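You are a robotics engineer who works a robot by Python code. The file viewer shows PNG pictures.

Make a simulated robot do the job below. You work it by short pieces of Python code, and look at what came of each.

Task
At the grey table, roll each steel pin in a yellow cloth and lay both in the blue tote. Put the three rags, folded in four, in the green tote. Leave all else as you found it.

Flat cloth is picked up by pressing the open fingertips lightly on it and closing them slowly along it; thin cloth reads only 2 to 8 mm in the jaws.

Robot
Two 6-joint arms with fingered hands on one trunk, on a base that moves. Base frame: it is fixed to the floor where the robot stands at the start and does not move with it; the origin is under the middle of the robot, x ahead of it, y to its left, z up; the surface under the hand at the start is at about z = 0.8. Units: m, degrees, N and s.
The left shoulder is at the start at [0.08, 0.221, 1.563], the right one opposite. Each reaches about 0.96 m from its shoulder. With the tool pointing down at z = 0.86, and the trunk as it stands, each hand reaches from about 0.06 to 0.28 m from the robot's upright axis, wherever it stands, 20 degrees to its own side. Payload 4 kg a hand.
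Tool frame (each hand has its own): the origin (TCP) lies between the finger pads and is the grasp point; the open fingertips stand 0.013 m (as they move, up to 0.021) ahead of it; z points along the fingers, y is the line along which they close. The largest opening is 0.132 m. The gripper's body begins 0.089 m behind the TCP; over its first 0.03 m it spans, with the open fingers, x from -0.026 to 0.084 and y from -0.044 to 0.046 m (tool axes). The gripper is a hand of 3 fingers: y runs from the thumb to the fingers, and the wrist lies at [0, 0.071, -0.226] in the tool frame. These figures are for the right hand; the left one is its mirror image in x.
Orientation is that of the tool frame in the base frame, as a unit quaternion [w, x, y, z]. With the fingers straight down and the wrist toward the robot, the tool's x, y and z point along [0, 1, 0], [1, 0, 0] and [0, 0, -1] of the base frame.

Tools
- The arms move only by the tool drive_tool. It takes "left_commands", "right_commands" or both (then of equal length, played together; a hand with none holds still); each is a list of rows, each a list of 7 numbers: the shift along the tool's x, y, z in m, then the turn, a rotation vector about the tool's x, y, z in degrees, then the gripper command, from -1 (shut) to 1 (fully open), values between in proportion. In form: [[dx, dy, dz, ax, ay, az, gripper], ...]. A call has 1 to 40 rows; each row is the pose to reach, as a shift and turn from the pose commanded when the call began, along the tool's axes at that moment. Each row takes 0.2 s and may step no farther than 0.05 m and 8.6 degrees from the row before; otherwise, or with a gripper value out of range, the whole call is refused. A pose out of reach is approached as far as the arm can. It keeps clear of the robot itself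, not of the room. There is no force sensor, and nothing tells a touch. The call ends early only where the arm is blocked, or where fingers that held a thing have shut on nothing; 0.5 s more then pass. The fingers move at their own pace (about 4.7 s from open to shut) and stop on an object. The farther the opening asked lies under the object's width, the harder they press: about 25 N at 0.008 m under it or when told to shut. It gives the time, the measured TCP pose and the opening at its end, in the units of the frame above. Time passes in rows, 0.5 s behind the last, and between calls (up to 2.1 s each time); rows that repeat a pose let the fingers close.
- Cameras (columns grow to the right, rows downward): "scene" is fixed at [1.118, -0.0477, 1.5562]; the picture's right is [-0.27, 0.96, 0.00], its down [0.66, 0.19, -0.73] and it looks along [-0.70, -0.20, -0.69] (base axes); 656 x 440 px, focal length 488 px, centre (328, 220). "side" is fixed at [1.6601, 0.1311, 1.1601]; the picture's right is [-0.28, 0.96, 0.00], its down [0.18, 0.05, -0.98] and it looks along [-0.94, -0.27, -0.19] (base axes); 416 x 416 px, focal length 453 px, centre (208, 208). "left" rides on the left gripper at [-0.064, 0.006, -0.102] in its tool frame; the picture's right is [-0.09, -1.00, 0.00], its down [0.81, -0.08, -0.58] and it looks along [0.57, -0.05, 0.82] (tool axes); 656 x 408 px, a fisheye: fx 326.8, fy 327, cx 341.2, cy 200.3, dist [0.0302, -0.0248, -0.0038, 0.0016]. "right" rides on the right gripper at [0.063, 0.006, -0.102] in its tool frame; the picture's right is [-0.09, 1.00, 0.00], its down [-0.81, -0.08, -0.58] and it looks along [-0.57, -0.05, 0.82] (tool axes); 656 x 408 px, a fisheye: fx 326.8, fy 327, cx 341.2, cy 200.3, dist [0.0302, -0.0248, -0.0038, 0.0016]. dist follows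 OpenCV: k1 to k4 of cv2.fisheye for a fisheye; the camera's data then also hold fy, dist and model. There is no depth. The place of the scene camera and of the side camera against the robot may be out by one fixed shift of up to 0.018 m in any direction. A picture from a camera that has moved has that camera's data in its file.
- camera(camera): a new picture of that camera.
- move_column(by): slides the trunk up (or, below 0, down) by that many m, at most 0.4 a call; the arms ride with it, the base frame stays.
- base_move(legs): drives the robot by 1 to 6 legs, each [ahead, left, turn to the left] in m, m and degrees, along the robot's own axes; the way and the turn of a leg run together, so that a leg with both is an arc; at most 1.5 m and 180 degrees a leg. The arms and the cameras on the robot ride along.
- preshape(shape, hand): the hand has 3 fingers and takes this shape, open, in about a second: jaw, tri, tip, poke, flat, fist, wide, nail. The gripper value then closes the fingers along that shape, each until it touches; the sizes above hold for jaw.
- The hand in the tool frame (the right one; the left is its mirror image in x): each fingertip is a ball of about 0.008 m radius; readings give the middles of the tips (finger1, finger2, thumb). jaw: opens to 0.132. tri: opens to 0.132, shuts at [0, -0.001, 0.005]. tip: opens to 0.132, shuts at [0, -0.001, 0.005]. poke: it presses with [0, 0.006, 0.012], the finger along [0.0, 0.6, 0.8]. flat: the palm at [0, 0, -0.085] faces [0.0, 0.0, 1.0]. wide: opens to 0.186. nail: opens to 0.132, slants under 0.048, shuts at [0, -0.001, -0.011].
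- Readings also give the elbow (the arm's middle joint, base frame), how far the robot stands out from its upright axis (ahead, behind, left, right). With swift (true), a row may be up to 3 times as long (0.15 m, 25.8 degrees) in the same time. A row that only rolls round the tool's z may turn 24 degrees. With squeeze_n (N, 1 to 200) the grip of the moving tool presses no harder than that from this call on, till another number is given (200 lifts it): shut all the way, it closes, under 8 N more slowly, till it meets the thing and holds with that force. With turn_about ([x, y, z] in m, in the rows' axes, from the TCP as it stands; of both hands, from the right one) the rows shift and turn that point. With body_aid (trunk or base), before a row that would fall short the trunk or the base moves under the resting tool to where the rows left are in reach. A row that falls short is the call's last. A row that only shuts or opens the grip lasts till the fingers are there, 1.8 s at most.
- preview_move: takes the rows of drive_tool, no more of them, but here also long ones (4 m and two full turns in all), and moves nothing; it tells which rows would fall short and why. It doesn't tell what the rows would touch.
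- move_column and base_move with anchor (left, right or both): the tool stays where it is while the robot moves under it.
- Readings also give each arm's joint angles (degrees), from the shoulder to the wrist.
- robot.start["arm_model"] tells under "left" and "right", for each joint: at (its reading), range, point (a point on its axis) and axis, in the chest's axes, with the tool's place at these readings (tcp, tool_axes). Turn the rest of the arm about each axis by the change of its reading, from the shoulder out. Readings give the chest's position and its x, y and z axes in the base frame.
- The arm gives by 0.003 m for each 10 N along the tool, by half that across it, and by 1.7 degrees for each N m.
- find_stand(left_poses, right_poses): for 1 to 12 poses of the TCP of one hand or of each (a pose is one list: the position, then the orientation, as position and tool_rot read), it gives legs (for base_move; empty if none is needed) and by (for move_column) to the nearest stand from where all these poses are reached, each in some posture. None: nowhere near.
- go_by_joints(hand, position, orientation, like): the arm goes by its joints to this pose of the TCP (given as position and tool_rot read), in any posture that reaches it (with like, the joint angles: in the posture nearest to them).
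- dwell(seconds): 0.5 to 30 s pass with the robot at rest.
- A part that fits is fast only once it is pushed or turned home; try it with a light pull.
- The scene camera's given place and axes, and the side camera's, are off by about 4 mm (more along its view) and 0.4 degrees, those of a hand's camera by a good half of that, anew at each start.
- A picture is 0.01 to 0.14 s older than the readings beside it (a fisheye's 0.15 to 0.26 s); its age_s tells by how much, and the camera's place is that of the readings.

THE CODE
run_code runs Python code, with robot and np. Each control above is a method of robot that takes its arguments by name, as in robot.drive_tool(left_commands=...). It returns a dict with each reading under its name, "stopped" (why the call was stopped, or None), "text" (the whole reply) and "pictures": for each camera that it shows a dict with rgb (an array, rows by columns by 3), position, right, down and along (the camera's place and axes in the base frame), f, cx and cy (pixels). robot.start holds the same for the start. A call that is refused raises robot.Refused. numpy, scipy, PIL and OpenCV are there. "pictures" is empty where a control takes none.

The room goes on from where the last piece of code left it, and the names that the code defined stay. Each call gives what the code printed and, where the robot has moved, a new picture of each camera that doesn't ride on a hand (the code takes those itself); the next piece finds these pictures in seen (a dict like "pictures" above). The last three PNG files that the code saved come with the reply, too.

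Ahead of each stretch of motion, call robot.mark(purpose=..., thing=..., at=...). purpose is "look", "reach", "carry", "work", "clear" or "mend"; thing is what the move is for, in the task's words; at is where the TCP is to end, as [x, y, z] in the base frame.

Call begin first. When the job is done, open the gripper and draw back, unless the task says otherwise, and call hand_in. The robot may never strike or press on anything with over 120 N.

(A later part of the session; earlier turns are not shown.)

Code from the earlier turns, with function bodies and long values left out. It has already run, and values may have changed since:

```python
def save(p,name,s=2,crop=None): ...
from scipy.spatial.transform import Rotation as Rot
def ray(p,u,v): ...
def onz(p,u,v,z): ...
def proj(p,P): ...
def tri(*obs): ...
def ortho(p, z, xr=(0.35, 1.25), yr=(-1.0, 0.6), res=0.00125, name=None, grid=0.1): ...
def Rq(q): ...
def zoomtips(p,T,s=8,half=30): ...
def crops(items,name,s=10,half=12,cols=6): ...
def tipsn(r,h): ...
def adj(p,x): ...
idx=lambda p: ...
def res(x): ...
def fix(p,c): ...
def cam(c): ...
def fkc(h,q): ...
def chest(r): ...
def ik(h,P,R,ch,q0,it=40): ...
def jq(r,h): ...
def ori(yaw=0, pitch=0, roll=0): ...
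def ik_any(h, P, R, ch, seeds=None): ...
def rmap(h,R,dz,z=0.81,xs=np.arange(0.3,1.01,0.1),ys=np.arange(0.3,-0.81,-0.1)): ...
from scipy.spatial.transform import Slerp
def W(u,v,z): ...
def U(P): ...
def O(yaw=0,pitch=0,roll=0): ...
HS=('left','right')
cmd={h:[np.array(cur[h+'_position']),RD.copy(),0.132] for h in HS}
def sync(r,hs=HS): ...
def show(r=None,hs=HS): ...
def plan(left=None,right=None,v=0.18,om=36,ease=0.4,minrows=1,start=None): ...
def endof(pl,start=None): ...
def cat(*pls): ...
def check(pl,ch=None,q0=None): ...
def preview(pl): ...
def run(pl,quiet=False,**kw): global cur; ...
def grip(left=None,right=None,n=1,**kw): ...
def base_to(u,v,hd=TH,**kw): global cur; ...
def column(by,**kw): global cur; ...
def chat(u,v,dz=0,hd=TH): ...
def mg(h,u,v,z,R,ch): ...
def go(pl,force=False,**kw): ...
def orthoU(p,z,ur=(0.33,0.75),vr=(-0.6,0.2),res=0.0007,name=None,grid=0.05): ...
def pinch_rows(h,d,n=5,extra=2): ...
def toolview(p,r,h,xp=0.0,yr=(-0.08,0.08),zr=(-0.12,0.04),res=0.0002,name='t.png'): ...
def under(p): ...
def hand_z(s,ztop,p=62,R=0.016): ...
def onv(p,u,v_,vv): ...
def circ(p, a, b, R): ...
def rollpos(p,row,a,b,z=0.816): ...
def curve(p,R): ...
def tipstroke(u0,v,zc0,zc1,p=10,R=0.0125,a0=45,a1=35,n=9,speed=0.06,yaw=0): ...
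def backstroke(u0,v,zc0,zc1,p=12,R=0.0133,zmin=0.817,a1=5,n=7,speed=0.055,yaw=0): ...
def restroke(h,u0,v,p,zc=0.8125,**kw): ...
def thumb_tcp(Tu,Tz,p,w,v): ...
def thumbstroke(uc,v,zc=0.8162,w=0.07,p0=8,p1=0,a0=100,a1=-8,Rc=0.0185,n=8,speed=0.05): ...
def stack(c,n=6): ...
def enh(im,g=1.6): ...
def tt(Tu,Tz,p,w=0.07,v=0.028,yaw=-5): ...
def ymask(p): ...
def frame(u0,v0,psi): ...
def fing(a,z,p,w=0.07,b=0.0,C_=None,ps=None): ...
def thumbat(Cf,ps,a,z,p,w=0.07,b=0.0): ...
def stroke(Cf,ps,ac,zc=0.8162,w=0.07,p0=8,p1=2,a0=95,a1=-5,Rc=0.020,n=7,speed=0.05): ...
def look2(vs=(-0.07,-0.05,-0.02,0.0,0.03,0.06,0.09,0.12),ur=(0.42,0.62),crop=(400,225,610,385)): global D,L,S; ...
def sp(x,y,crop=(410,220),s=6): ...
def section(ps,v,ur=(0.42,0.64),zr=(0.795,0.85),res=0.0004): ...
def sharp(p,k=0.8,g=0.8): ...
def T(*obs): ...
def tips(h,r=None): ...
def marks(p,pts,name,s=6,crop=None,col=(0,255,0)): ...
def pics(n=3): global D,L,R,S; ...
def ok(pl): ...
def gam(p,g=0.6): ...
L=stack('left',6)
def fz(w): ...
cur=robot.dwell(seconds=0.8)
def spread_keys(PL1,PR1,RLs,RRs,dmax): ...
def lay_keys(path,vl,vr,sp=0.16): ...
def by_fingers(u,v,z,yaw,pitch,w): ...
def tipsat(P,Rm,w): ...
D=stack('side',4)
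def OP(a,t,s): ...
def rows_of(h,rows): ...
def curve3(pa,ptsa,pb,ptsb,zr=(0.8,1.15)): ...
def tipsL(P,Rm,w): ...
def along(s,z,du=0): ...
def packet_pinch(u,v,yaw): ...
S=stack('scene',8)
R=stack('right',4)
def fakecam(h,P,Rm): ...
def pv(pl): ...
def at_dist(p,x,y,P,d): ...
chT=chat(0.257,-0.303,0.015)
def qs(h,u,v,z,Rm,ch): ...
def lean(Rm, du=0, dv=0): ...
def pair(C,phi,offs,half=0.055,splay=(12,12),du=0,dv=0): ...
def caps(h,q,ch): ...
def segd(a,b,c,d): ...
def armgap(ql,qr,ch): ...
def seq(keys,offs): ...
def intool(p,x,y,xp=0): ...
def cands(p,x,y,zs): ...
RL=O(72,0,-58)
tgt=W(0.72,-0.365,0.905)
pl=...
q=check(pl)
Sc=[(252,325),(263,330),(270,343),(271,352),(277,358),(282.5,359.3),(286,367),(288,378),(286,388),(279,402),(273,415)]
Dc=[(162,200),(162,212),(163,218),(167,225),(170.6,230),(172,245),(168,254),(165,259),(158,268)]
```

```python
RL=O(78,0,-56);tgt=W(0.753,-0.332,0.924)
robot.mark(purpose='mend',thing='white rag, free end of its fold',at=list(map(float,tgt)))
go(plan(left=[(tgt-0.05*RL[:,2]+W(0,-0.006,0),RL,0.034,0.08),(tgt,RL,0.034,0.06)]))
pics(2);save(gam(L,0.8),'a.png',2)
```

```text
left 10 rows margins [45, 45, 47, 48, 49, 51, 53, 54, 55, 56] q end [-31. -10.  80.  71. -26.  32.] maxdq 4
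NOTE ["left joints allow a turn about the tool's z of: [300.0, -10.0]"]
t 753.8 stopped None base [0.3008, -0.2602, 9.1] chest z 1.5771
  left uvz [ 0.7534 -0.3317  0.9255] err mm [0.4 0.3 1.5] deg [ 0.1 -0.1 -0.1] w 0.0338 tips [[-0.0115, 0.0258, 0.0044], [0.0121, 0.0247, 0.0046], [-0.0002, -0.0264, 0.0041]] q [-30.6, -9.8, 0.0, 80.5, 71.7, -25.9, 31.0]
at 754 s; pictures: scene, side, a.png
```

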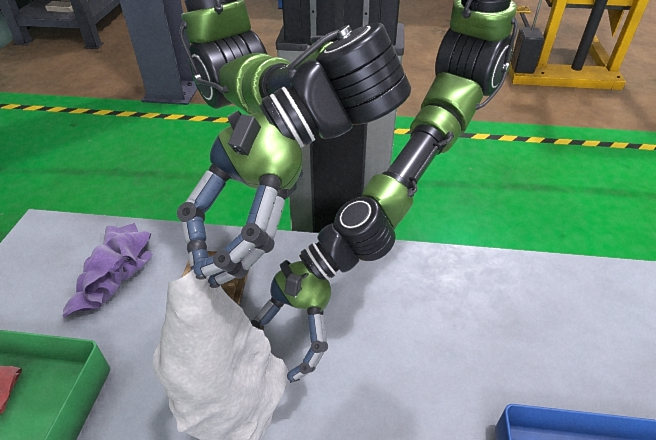

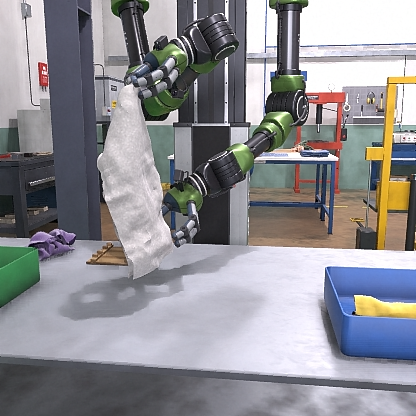

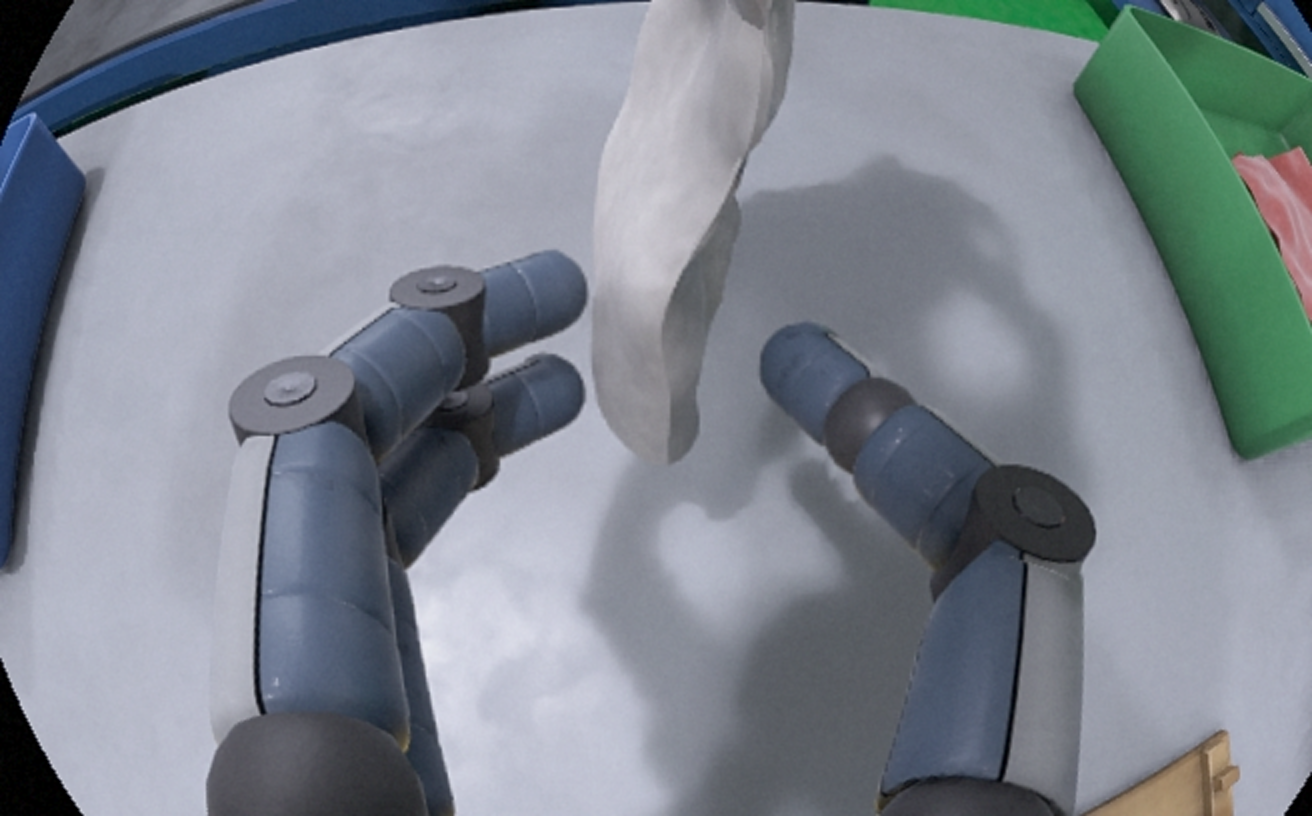

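```python
P,Rm,_=cmd['left']
run({'left':[(P+W(0,0.002,0),Rm,0.0)]},squeeze_n=20)
for C in ((0.66,-0.25),(0.66,-0.30),(0.70,-0.28)):
  for p0 in (180,165,150,135):
    for offs in ((90,90),(-90,90)):
        o=pair((*C,0.815),p0,offs,splay=(10,10));r={h:ik_any(h,*o[h],chT) for h in HS}
        print(C,p0,offs,None if any(v is None for v in r.values()) else ({h:int(r[h][1]) for h in HS},r['left'][0].round().astype(int),r['right'][0].round().astype(int),armgap(r['left'][0],r['right'][0],chT)))
```

```text
NOTE ["left joints allow a turn about the tool's z of: [300.0, -20.0]"]
t 754.6 stopped None base [0.3008, -0.2602, 9.1] chest z 1.5771
  left uvz [ 0.7534 -0.3295  0.9253] err mm [0.4 0.5 1.3] deg [ 0.1 -0.1 -0.1] w 0.0173 tips [[-0.0119, 0.0179, 0.0047], [0.0117, 0.0175, 0.0056], [-0.0003, -0.017, 0.0041]] q [-30.2, -10.0, 0.0, 80.6, 71.9, -26.3, 30.6]
(0.66, -0.25) 180 (90, 90) ({'left': 21, 'right': 30}, array([-47,  -2,  69, -32, -94, -34]), array([-26,  25,  32,  50, -57,  92]), (np.float64(0.015), 2, 1))
(0.66, -0.25) 180 (-90, 90) ({'left': 51, 'right': 30}, array([-24, -14,  81,  44, -50,  86]), array([-26,  25,  32,  50, -57,  92]), (np.float64(0.012), 4, 3))
(0.66, -0.25) 165 (90, 90) ({'left': 29, 'right': 42}, array([-46,  -6,  74, -38, -85, -46]), array([-25,  17,  45,  48, -51, 106]), (np.float64(0.025), 2, 1))
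(0.66, -0.25) 165 (-90, 90) ({'left': 50, 'right': 42}, array([-17, -13,  80,  45, -64,  69]), array([-25,  17,  45,  48, -51, 106]), (np.float64(0.012), 4, 3))
(0.66, -0.25) 150 (90, 90) ({'left': 41, 'right': 51}, array([-42, -10,  78, -43, -74, -59]), array([-24,  11,  54,  45, -44, 121]), (np.float64(0.043), 2, 1))
(0.66, -0.25) 150 (-90, 90) ({'left': 37, 'right': 51}, array([-13,  -9,  77,  42, -77,  56]), array([-24,  11,  54,  45, -44, 121]), (np.float64(0.012), 4, 3))
(0.66, -0.25) 135 (90, 90) ({'left': 52, 'right': 32}, array([-37, -13,  80, -45, -61, -73]), array([-25,   5,  61,  37, -36, 139]), (np.float64(0.048), 2, 2))
(0.66, -0.25) 135 (-90, 90) ({'left': 27, 'right': 32}, array([-10,  -5,  73,  37, -88,  43]), array([-25,   5,  61,  37, -36, 139]), (np.float64(0.012), 4, 3))
(0.66, -0.3) 180 (90, 90) ({'left': 19, 'right': 39}, array([-52,   5,  62, -30, -95, -29]), array([-20,  19,  42,  47, -63,  91]), (np.float64(0.002), 2, 1))
(0.66, -0.3) 180 (-90, 90) ({'left': 55, 'right': 39}, array([-34, -11,  78,  42, -44,  95]), array([-20,  19,  42,  47, -63,  91]), (np.float64(0.012), 4, 3))
(0.66, -0.3) 165 (90, 90) ({'left': 26, 'right': 48}, array([-52,  -1,  68, -36, -88, -42]), array([-18,  13,  51,  47, -57, 103]), (np.float64(0.014), 2, 1))
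(0.66, -0.3) 165 (-90, 90) ({'left': 56, 'right': 48}, array([-27, -10,  77,  45, -58,  77]), array([-18,  13,  51,  47, -57, 103]), (np.float64(0.012), 4, 3))
(0.66, -0.3) 150 (90, 90) ({'left': 36, 'right': 56}, array([-49,  -5,  73, -42, -78, -54]), array([-17,   7,  59,  45, -49, 116]), (np.float64(0.033), 2, 1))
(0.66, -0.3) 150 (-90, 90) ({'left': 43, 'right': 56}, array([-22,  -7,  75,  44, -71,  63]), array([-17,   7,  59,  45, -49, 116]), (np.float64(0.012), 4, 3))
(0.66, -0.3) 135 (90, 90) ({'left': 48, 'right': 40}, array([-45,  -8,  76, -45, -66, -68]), array([-18,   2,  65,  40, -40, 131]), (np.float64(0.048), 2, 2))
(0.66, -0.3) 135 (-90, 90) ({'left': 32, 'right': 40}, array([-19,  -3,  71,  40, -82,  50]), array([-18,   2,  65,  40, -40, 131]), (np.float64(0.012), 4, 3))
(0.7, -0.28) 180 (90, 90) None
(0.7, -0.28) 180 (-90, 90) None
(0.7, -0.28) 165 (90, 90) ({'left': 31, 'right': 31}, array([-44,   1,  66, -39, -84, -47]), array([-19,  24,  34,  50, -52,  98]), (np.float64(0.023), 2, 1))
(0.7, -0.28) 165 (-90, 90) ({'left': 52, 'right': 31}, array([-21,  -5,  73,  45, -62,  72]), array([-19,  24,  34,  50, -52,  98]), (np.float64(0.012), 4, 3))
(0.7, -0.28) 150 (90, 90) ({'left': 41, 'right': 44}, array([-42,  -3,  70, -43, -73, -60]), array([-18,  16,  46,  47, -46, 113]), (np.float64(0.037), 2, 1))
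(0.7, -0.28) 150 (-90, 90) ({'left': 40, 'right': 44}, array([-16,  -2,  70,  43, -75,  58]), array([-18,  16,  46,  47, -46, 113]), (np.float64(0.012), 4, 3))
(0.7, -0.28) 135 (90, 90) ({'left': 54, 'right': 41}, array([-37,  -6,  74, -45, -61, -74]), array([-19,  10,  55,  41, -38, 130]), (np.float64(0.048), 2, 2))
(0.7, -0.28) 135 (-90, 90) ({'left': 30, 'right': 41}, array([-14,   2,  65,  38, -85,  45]), array([-19,  10,  55,  41, -38, 130]), (np.float64(0.012), 4, 3))
at 755 s; pictures: scene, side
```

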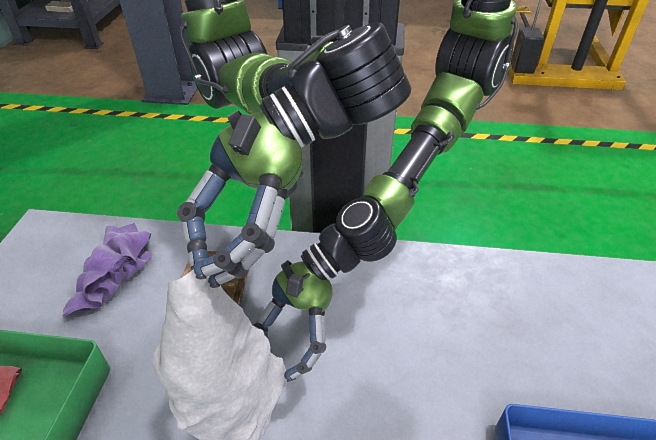

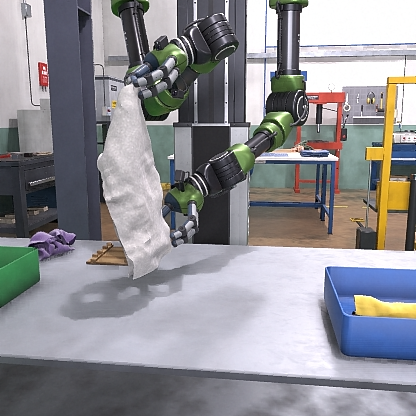

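```python
a=-30;n_=W(np.cos(np.radians(a)),np.sin(np.radians(a)),0);t_=W(-np.sin(np.radians(a)),np.cos(np.radians(a)),0);C0=W(0.66,-0.235,0)
def lr(s,z,half=0.157): 
    c=C0+s*n_+[0,0,z];return c+half*t_,c-half*t_
PL1,PR1=lr(0.085,1.03)
print(U(PL1),U(PR1),np.linalg.norm(cmd['left'][0]-cmd['right'][0]))
kl,kr=spread_keys(PL1,PR1,[O(58,14,-52),O(32,28,-38),O(6,38,-20),O(-20,42,0)],[O(58,14,-56),O(30,32,-42),O(0,42,-20),O(-26,44,0)],0.314)
pl=plan(left=kl,right=kr,v=0.15,om=32,ease=0.5)
q=check(pl);print(pv(pl))
print([round(np.linalg.norm(a_[0]-b_[0]),3) for a_,b_ in zip(pl['left'],pl['right'])])
st={h:pl[h][-1] for h in HS}
path=[(0.078,0.965,34),(0.03,0.925,25),(-0.03,0.87,16),(-0.068,0.822,9)]
pl2=plan(left=[(lr(s,z)[0],O(-22,p),0) for s,z,p in path],right=[(lr(s,z)[1],O(-28,p),0) for s,z,p in path],v=0.11,start=st)
_=check(pl2,q0=q)
```

```text
[ 0.81211216 -0.14153401  1.03      ] [ 0.65511216 -0.41346599  1.03      ] 0.3121377900863656
left 19 rows margins [56, 55, 55, 55, 56, 51, 45, 40, 34, 30, 26, 22, 19, 17, 15, 14, 13, 13, 13] q end [  -5.    0.  103.    0. -102.  -16.] maxdq 8
right 19 rows margins [2, 0, -2, -5, -8, -12, -14, -16, -18, -19, -18, -16, -12, -7, -1, 4, 9, 13, 14] q end [ -35.  -18.  120.   -3. -100.   61.] maxdq 10
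['right hand would fall short: row 3, 4, 5, 6, 7, 8, 9, 10, 11, 12, 13, 14, 15, 16, 17, 18, 19 (row 3: joint 5 at its end (1 is at the shoulder); short by 0.009 m and 4.0 d']
[np.float64(0.311), np.float64(0.31), np.float64(0.307), np.float64(0.305), np.float64(0.304), np.float64(0.304), np.float64(0.304), np.float64(0.303), np.float64(0.302), np.float64(0.301), np.float64(0.3), np.float64(0.298), np.float64(0.298), np.float64(0.302), np.float64(0.309), np.float64(0.311), np.float64(0.313), np.float64(0.314), np.float64(0.314)]
left 15 rows margins [13, 14, 14, 14, 14, 12, 11, 11, 11, 11, 12, 12, 13, 14, 15] q end [  -0.    4.   67.  -12. -100.  -21.] maxdq 4
right 15 rows margins [15, 16, 17, 17, 17, 18, 18, 19, 21, 22, 24, 26, 28, 29, 29] q end [-38. -12.  84.  29. -85.  61.] maxdq 4
at 757 s; pictures: scene, side
```

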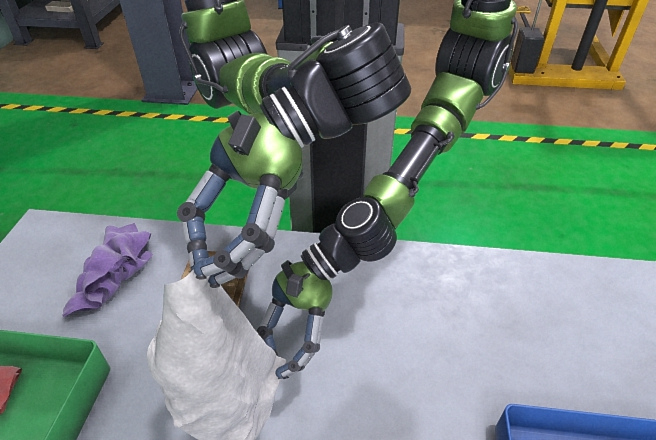

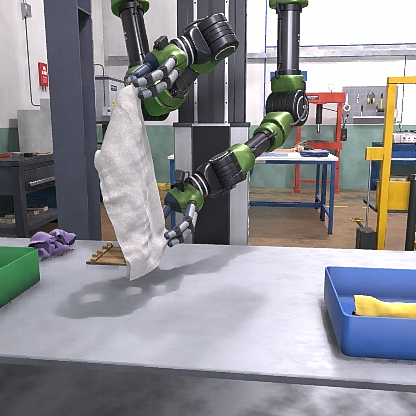

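```python
kl=[(W(0.775,-0.27,0.945),O(60,12,-50),0),(W(0.80,-0.205,0.985),O(34,28,-36),0),(W(0.81,-0.16,1.017),O(6,38,-18),0),(PL1,O(-20,42,0),0)]
kr=[(W(0.82,-0.44,1.19),O(66,12,-54),0),(W(0.775,-0.47,1.12),O(42,38,-40),0),(W(0.705,-0.445,1.06),O(6,52,-18),0),(PR1,O(-26,46,0),0)]
pl=plan(left=kl,right=kr,v=0.15,om=34,ease=0.5)
q=check(pl);print(pv(pl))
print([round(float(np.linalg.norm(a_[0]-b_[0])),3) for a_,b_ in zip(pl['left'],pl['right'])])
```

```text
left 19 rows margins [56, 55, 56, 56, 52, 46, 40, 34, 29, 25, 21, 18, 15, 13, 12, 12, 12, 13, 13] q end [  -5.    0.  103.    0. -102.  -16.] maxdq 10
right 19 rows margins [3, 3, 4, 4, 4, 4, 3, 4, 5, 6, 8, 10, 12, 15, 15, 15, 16, 16, 16] q end [-36. -18. 119.  -5. -98.  62.] maxdq 9
ok
[0.31, 0.305, 0.302, 0.302, 0.301, 0.298, 0.297, 0.297, 0.297, 0.299, 0.3, 0.301, 0.303, 0.306, 0.309, 0.312, 0.313, 0.314, 0.314]
at 757 s; pictures: scene, side
```

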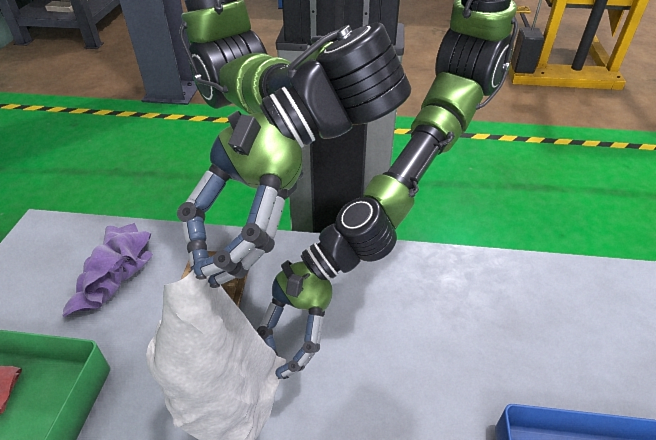

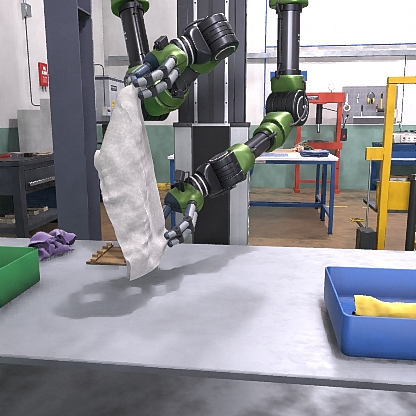

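```python
robot.mark(purpose='mend',thing='white rag, spread by its fold',at=list(map(float,PR1)))
run(pl)
pics(3);save(gam(L,0.9),'a.png',2);save(gam(R,0.9),'b.png',2);save(gam(D,1.2),'c.png',5,(100,130,300,290))
```

```text
NOTE ["left joints allow a turn about the tool's z of: [140.0, -190.0]", "right joints allow a turn about the tool's z of: [90.0, -30.0]"]
t 761.2 stopped None base [0.3008, -0.2602, 9.1] chest z 1.5772
  left uvz [ 0.8124 -0.1426  1.0315] err mm [ 0.2 -1.   1.5] deg [-0.1  0.   0. ] w 0.0 tips [[-0.0119, 0.0052, 0.0054], [0.0122, 0.0059, 0.007], [0.0008, -0.0053, 0.0047]] q [-4.5, 0.4, 0.0, 103.5, 0.6, -101.9, -15.9]
  right uvz [ 0.6535 -0.4138  1.0313] err mm [-1.6 -0.4  1.3] deg [-0.1  0.1  0.5] w 0.0 tips [[0.0113, 0.0063, 0.0059], [-0.0116, 0.0021, 0.0035], [-0.0004, -0.0067, 0.0036]] q [-36.8, -18.2, 0.0, 119.6, -5.4, -98.7, 62.0]
at 761 s; pictures: scene, side, a.png, b.png, c.png
```

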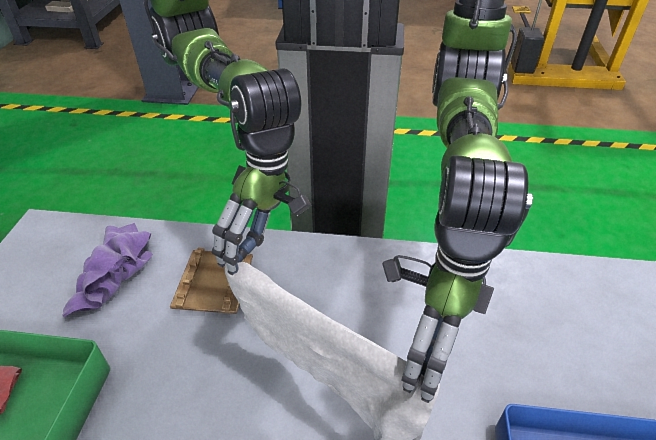

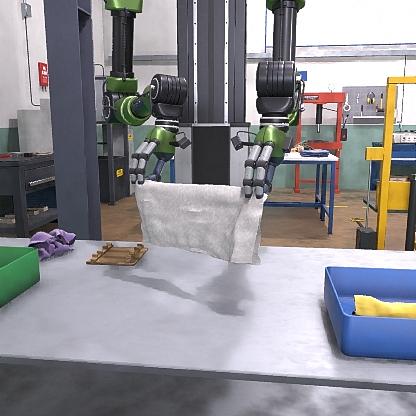

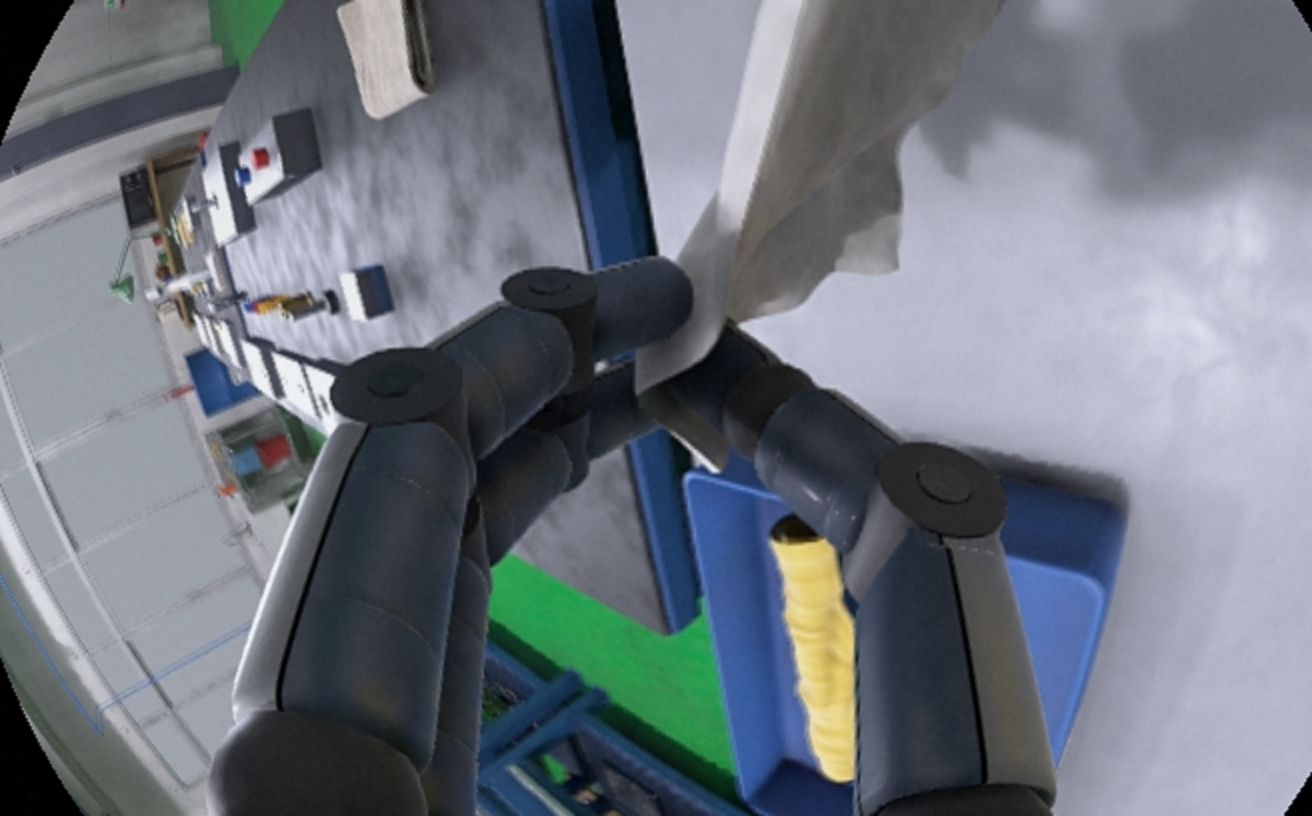

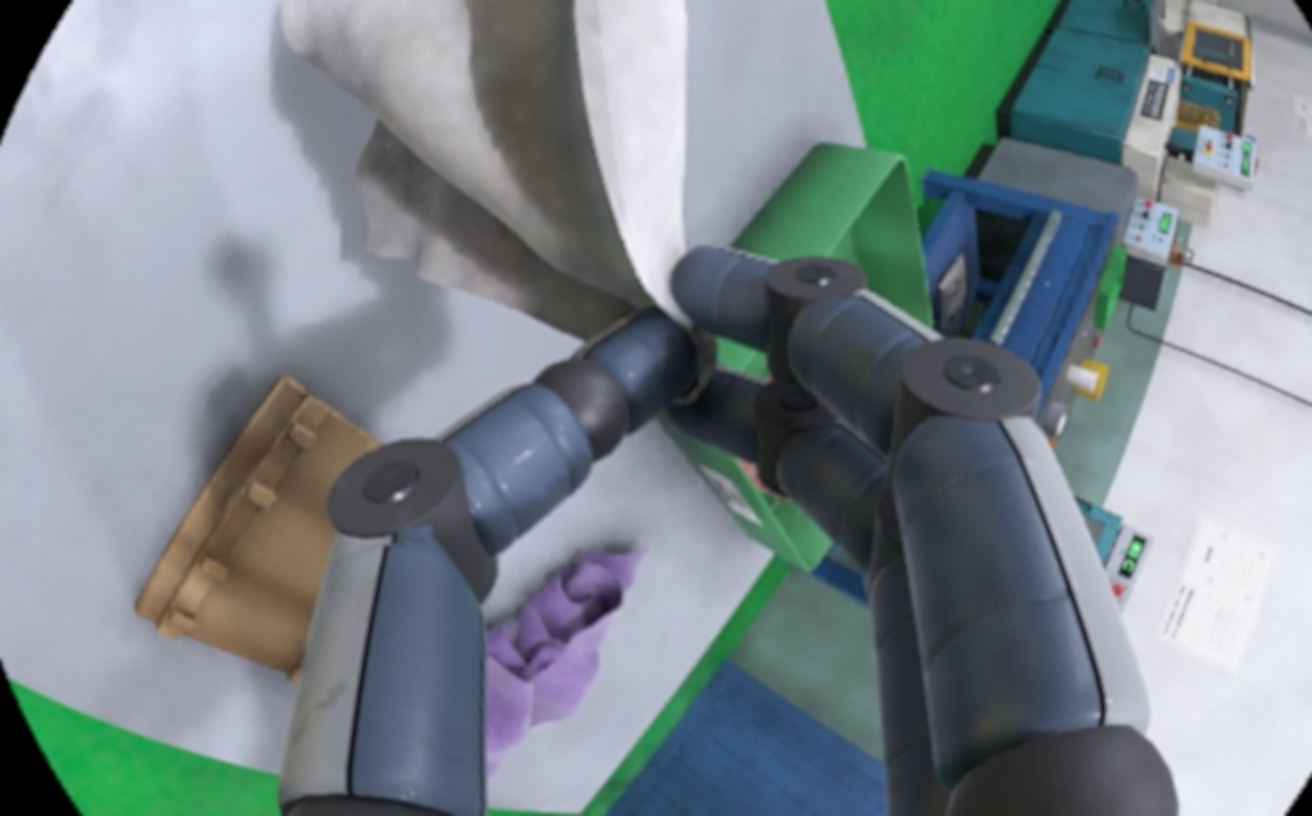

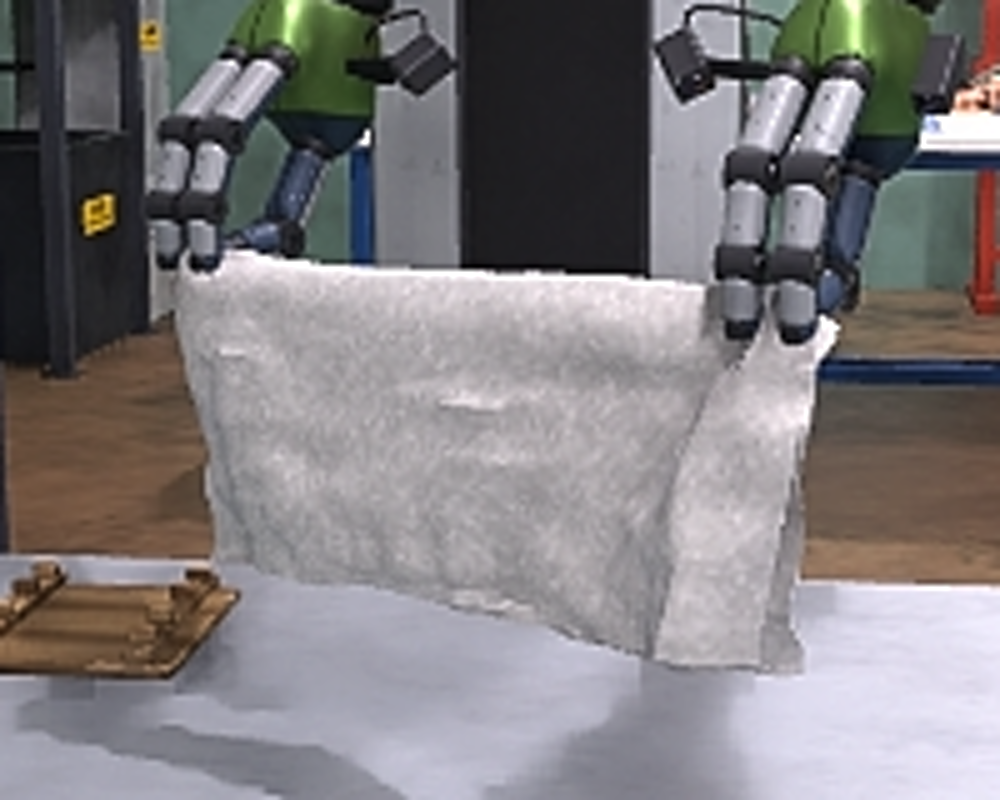

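```python
path=[(0.118,0.985,38),(0.085,0.957,32),(0.025,0.925,24),(-0.035,0.872,16),(-0.072,0.822,9)]
robot.mark(purpose='mend',thing='white rag, laid half-folded on the table',at=list(map(float,lr(-0.072,0.822)[1])))
go(plan(left=[(lr(s,z)[0],O(-24,p),0) for s,z,p in path],right=[(lr(s,z)[1],O(-28,p),0) for s,z,p in path],v=0.11))
pics(3);save(gam(L,0.9),'a.png',2);save(gam(R,0.9),'b.png',2);orthoU(dict(S,rgb=gam(S,1.3)),0.805,(0.45,0.85),(-0.50,0.0),0.0005,'c.png',0.05)
```

```text
left 17 rows margins [13, 14, 16, 16, 15, 14, 13, 11, 10, 10, 11, 11, 12, 13, 14, 15, 15] q end [ -0.   3.  68. -13. -99. -23.] maxdq 5
right 17 rows margins [16, 16, 16, 16, 16, 17, 17, 17, 18, 19, 21, 22, 24, 26, 28, 29, 30] q end [-39. -12.  84.  29. -85.  62.] maxdq 4
NOTE ["left joints allow a turn about the tool's z of: [130.0, -200.0]", "right joints allow a turn about the tool's z of: [80.0, -250.0]"]
t 765.3 stopped None base [0.3008, -0.2602, 9.1] chest z 1.5772
  left uvz [ 0.677  -0.0628  0.8228] err mm [0.8 0.2 0.8] deg [-0.1 -0.2  0.1] w 0.0 tips [[-0.0119, 0.0052, 0.0054], [0.0121, 0.0065, 0.0062], [0.0008, -0.0053, 0.0047]] q [0.3, 3.0, 0.0, 68.0, -12.5, -99.1, -23.7]
  right uvz [ 0.5176 -0.3356  0.8241] err mm [-1.5 -0.7  2.1] deg [-0.1 -0.1  0.1] w 0.0 tips [[0.0113, 0.0063, 0.0059], [-0.0122, 0.0024, 0.0051], [-0.0001, -0.0051, 0.0033]] q [-39.5, -12.7, 0.0, 84.2, 28.5, -84.9, 61.9]
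at 765 s; pictures: scene, side, a.png, b.png, c.png
```

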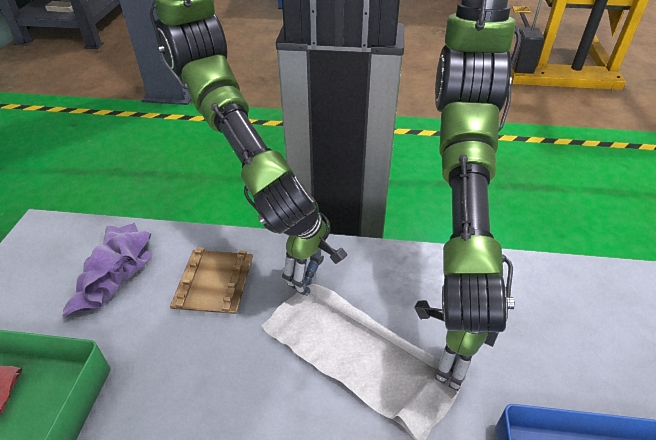

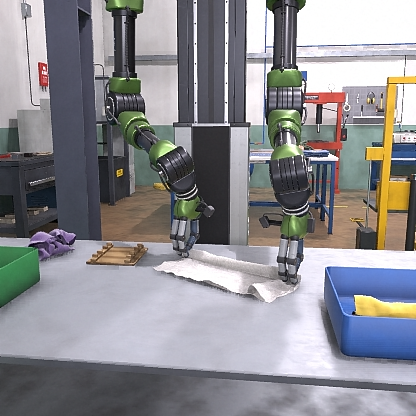

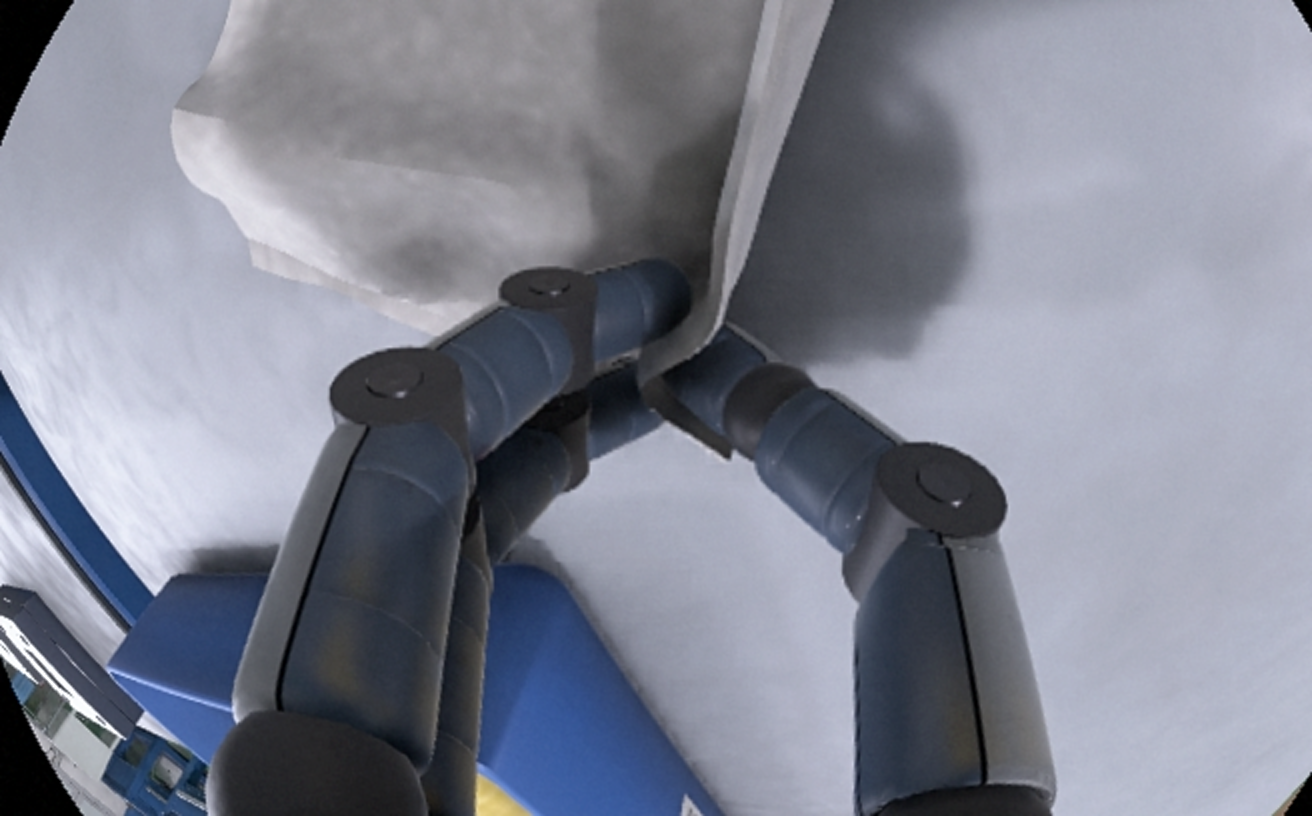

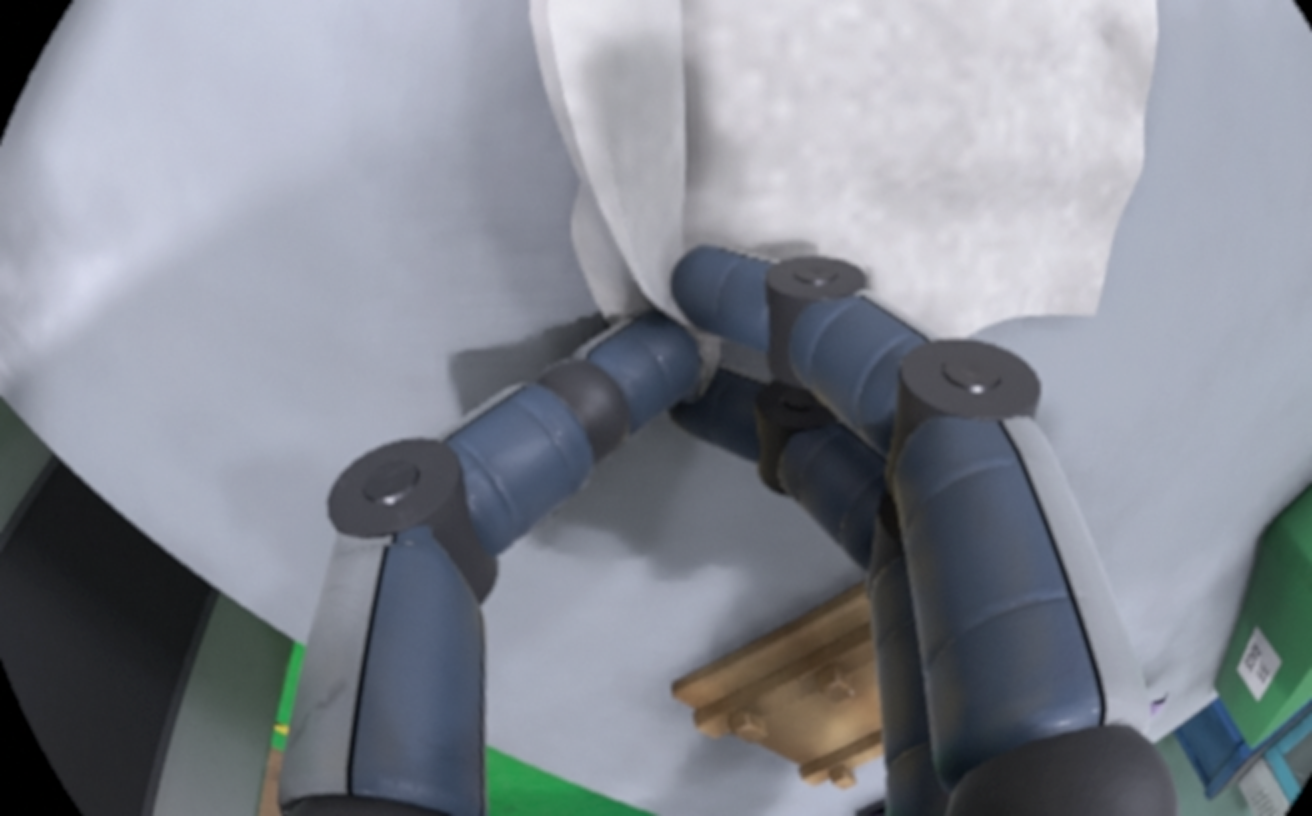

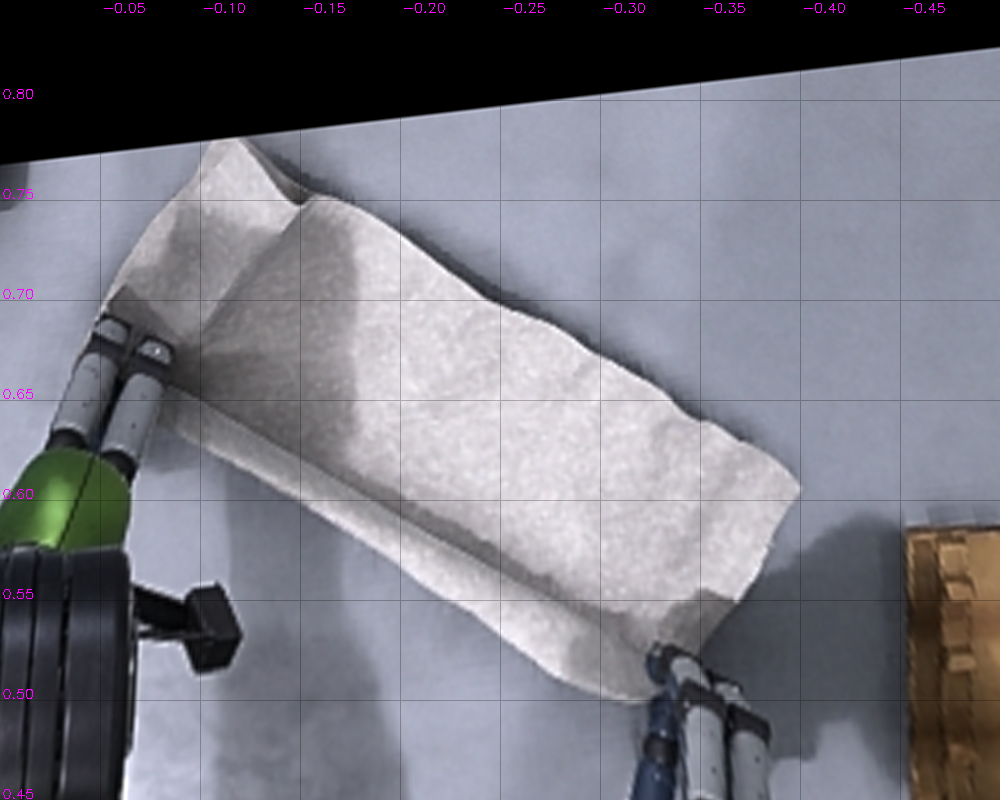

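```python
def pvk(keys):
    # keys: list of {h:(P,R)}; long rows
    pl={h:[(k[h][0],k[h][1],0.03) for k in keys] for h in keys[0]}
    t=robot.preview_move(**{h+'_commands':rows_of(h,pl[h]) for h in pl})['text']
    return [l[:200] for l in t.split('\n') if 'would fall short' in l] or 'ok'
def mid(k1,k2,t): return {h:(k1[h][0]*(1-t)+k2[h][0]*t,Slerp([0,1],Rot.from_matrix([k1[h][1],k2[h][1]]))(t).as_matrix()) for h in k1}
for s_end in (-0.125,-0.075):
    k0={'left':(lr(s_end,0.822)[0],O(-24,9)),'right':(lr(s_end,0.822)[1],O(-28,9))}
    k1={'left':(lr(s_end,0.87)[0],O(-34,12)),'right':(lr(s_end,0.87)[1],O(-38,12))}
    c=U(C0+(s_end+0.065)*n_);print(c)
    k3=pair((c[0],c[1],0.87),150,(90,90),splay=(10,10));k4=pair((c[0],c[1],0.815),150,(90,90),splay=(10,10))
    k5=pair((c[0]+0.02,c[1]-0.02,0.92),145,(90,90),splay=(10,10),du=-5);k6=pair((0.70,-0.32,1.02),125,(90,90),splay=(10,10),du=-10)
    print(s_end,pvk([k0,k1,mid(k1,k3,0.33),mid(k1,k3,0.66),k3,k4,k5,k6]))
```

```text
[ 0.60803848 -0.205       0.        ]
-0.125 ok
[ 0.65133975 -0.23        0.        ]
-0.075 ok
at 765 s; pictures: scene, side
```

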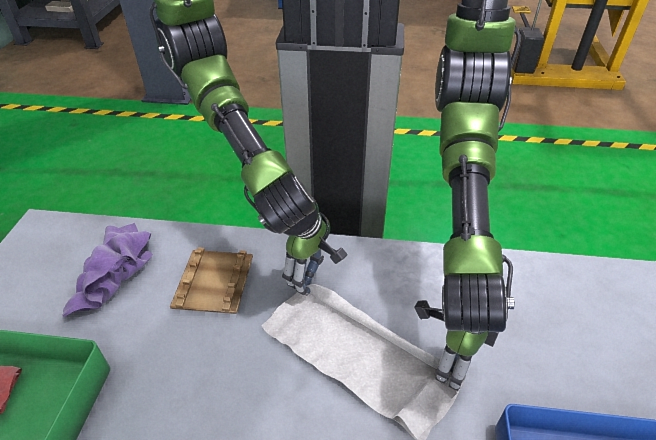

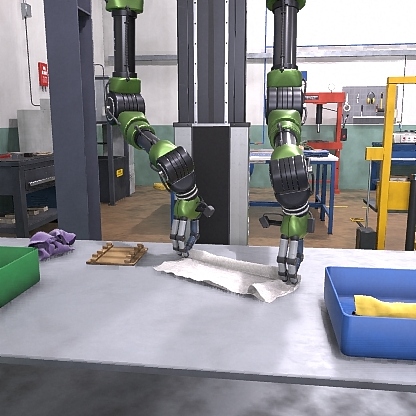

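```python
path=[(-0.098,0.832,10),(-0.122,0.821,9)]
robot.mark(purpose='mend',thing='white rag, laid half-folded on the table',at=list(map(float,lr(-0.122,0.821)[1])))
go(plan(left=[(lr(s,z)[0],O(-24,p),0) for s,z,p in path],right=[(lr(s,z)[1],O(-28,p),0) for s,z,p in path],v=0.07))
pics(3);save(gam(L,0.9),'a.png',2);save(gam(R,0.9),'b.png',2);orthoU(dict(S,rgb=gam(S,1.3)),0.805,(0.42,0.82),(-0.48,0.02),0.0005,'c.png',0.05)
```

```text
left 6 rows margins [15, 14, 14, 14, 15, 15] q end [  4.  -4.  75. -15. -99. -28.] maxdq 3
right 6 rows margins [30, 30, 32, 33, 34, 35] q end [-50. -14.  85.  31. -79.  70.] maxdq 3
NOTE ["left joints allow a turn about the tool's z of: [130.0, -200.0]", "right joints allow a turn about the tool's z of: [70.0, -260.0]"]
t 767.0 stopped None base [0.3008, -0.2602, 9.1] chest z 1.5771
  left uvz [ 0.6343 -0.0379  0.8224] err mm [1.4 0.2 1.4] deg [-0.2 -0.3  0.1] w 0.0 tips [[-0.0119, 0.0052, 0.0054], [0.0121, 0.0065, 0.0062], [0.0008, -0.0053, 0.0047]] q [4.8, -3.6, 0.0, 75.3, -14.6, -98.7, -28.0]
  right uvz [ 0.4743 -0.3107  0.8226] err mm [-1.5 -0.8  1.6] deg [-0.1 -0.1  0.1] w 0.0 tips [[0.0113, 0.0063, 0.0059], [-0.0122, 0.0024, 0.0051], [-0.0001, -0.0051, 0.0033]] q [-50.2, -14.4, 0.0, 85.4, 30.7, -79.3, 70.5]
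at 767 s; pictures: scene, side, a.png, b.png, c.png
```

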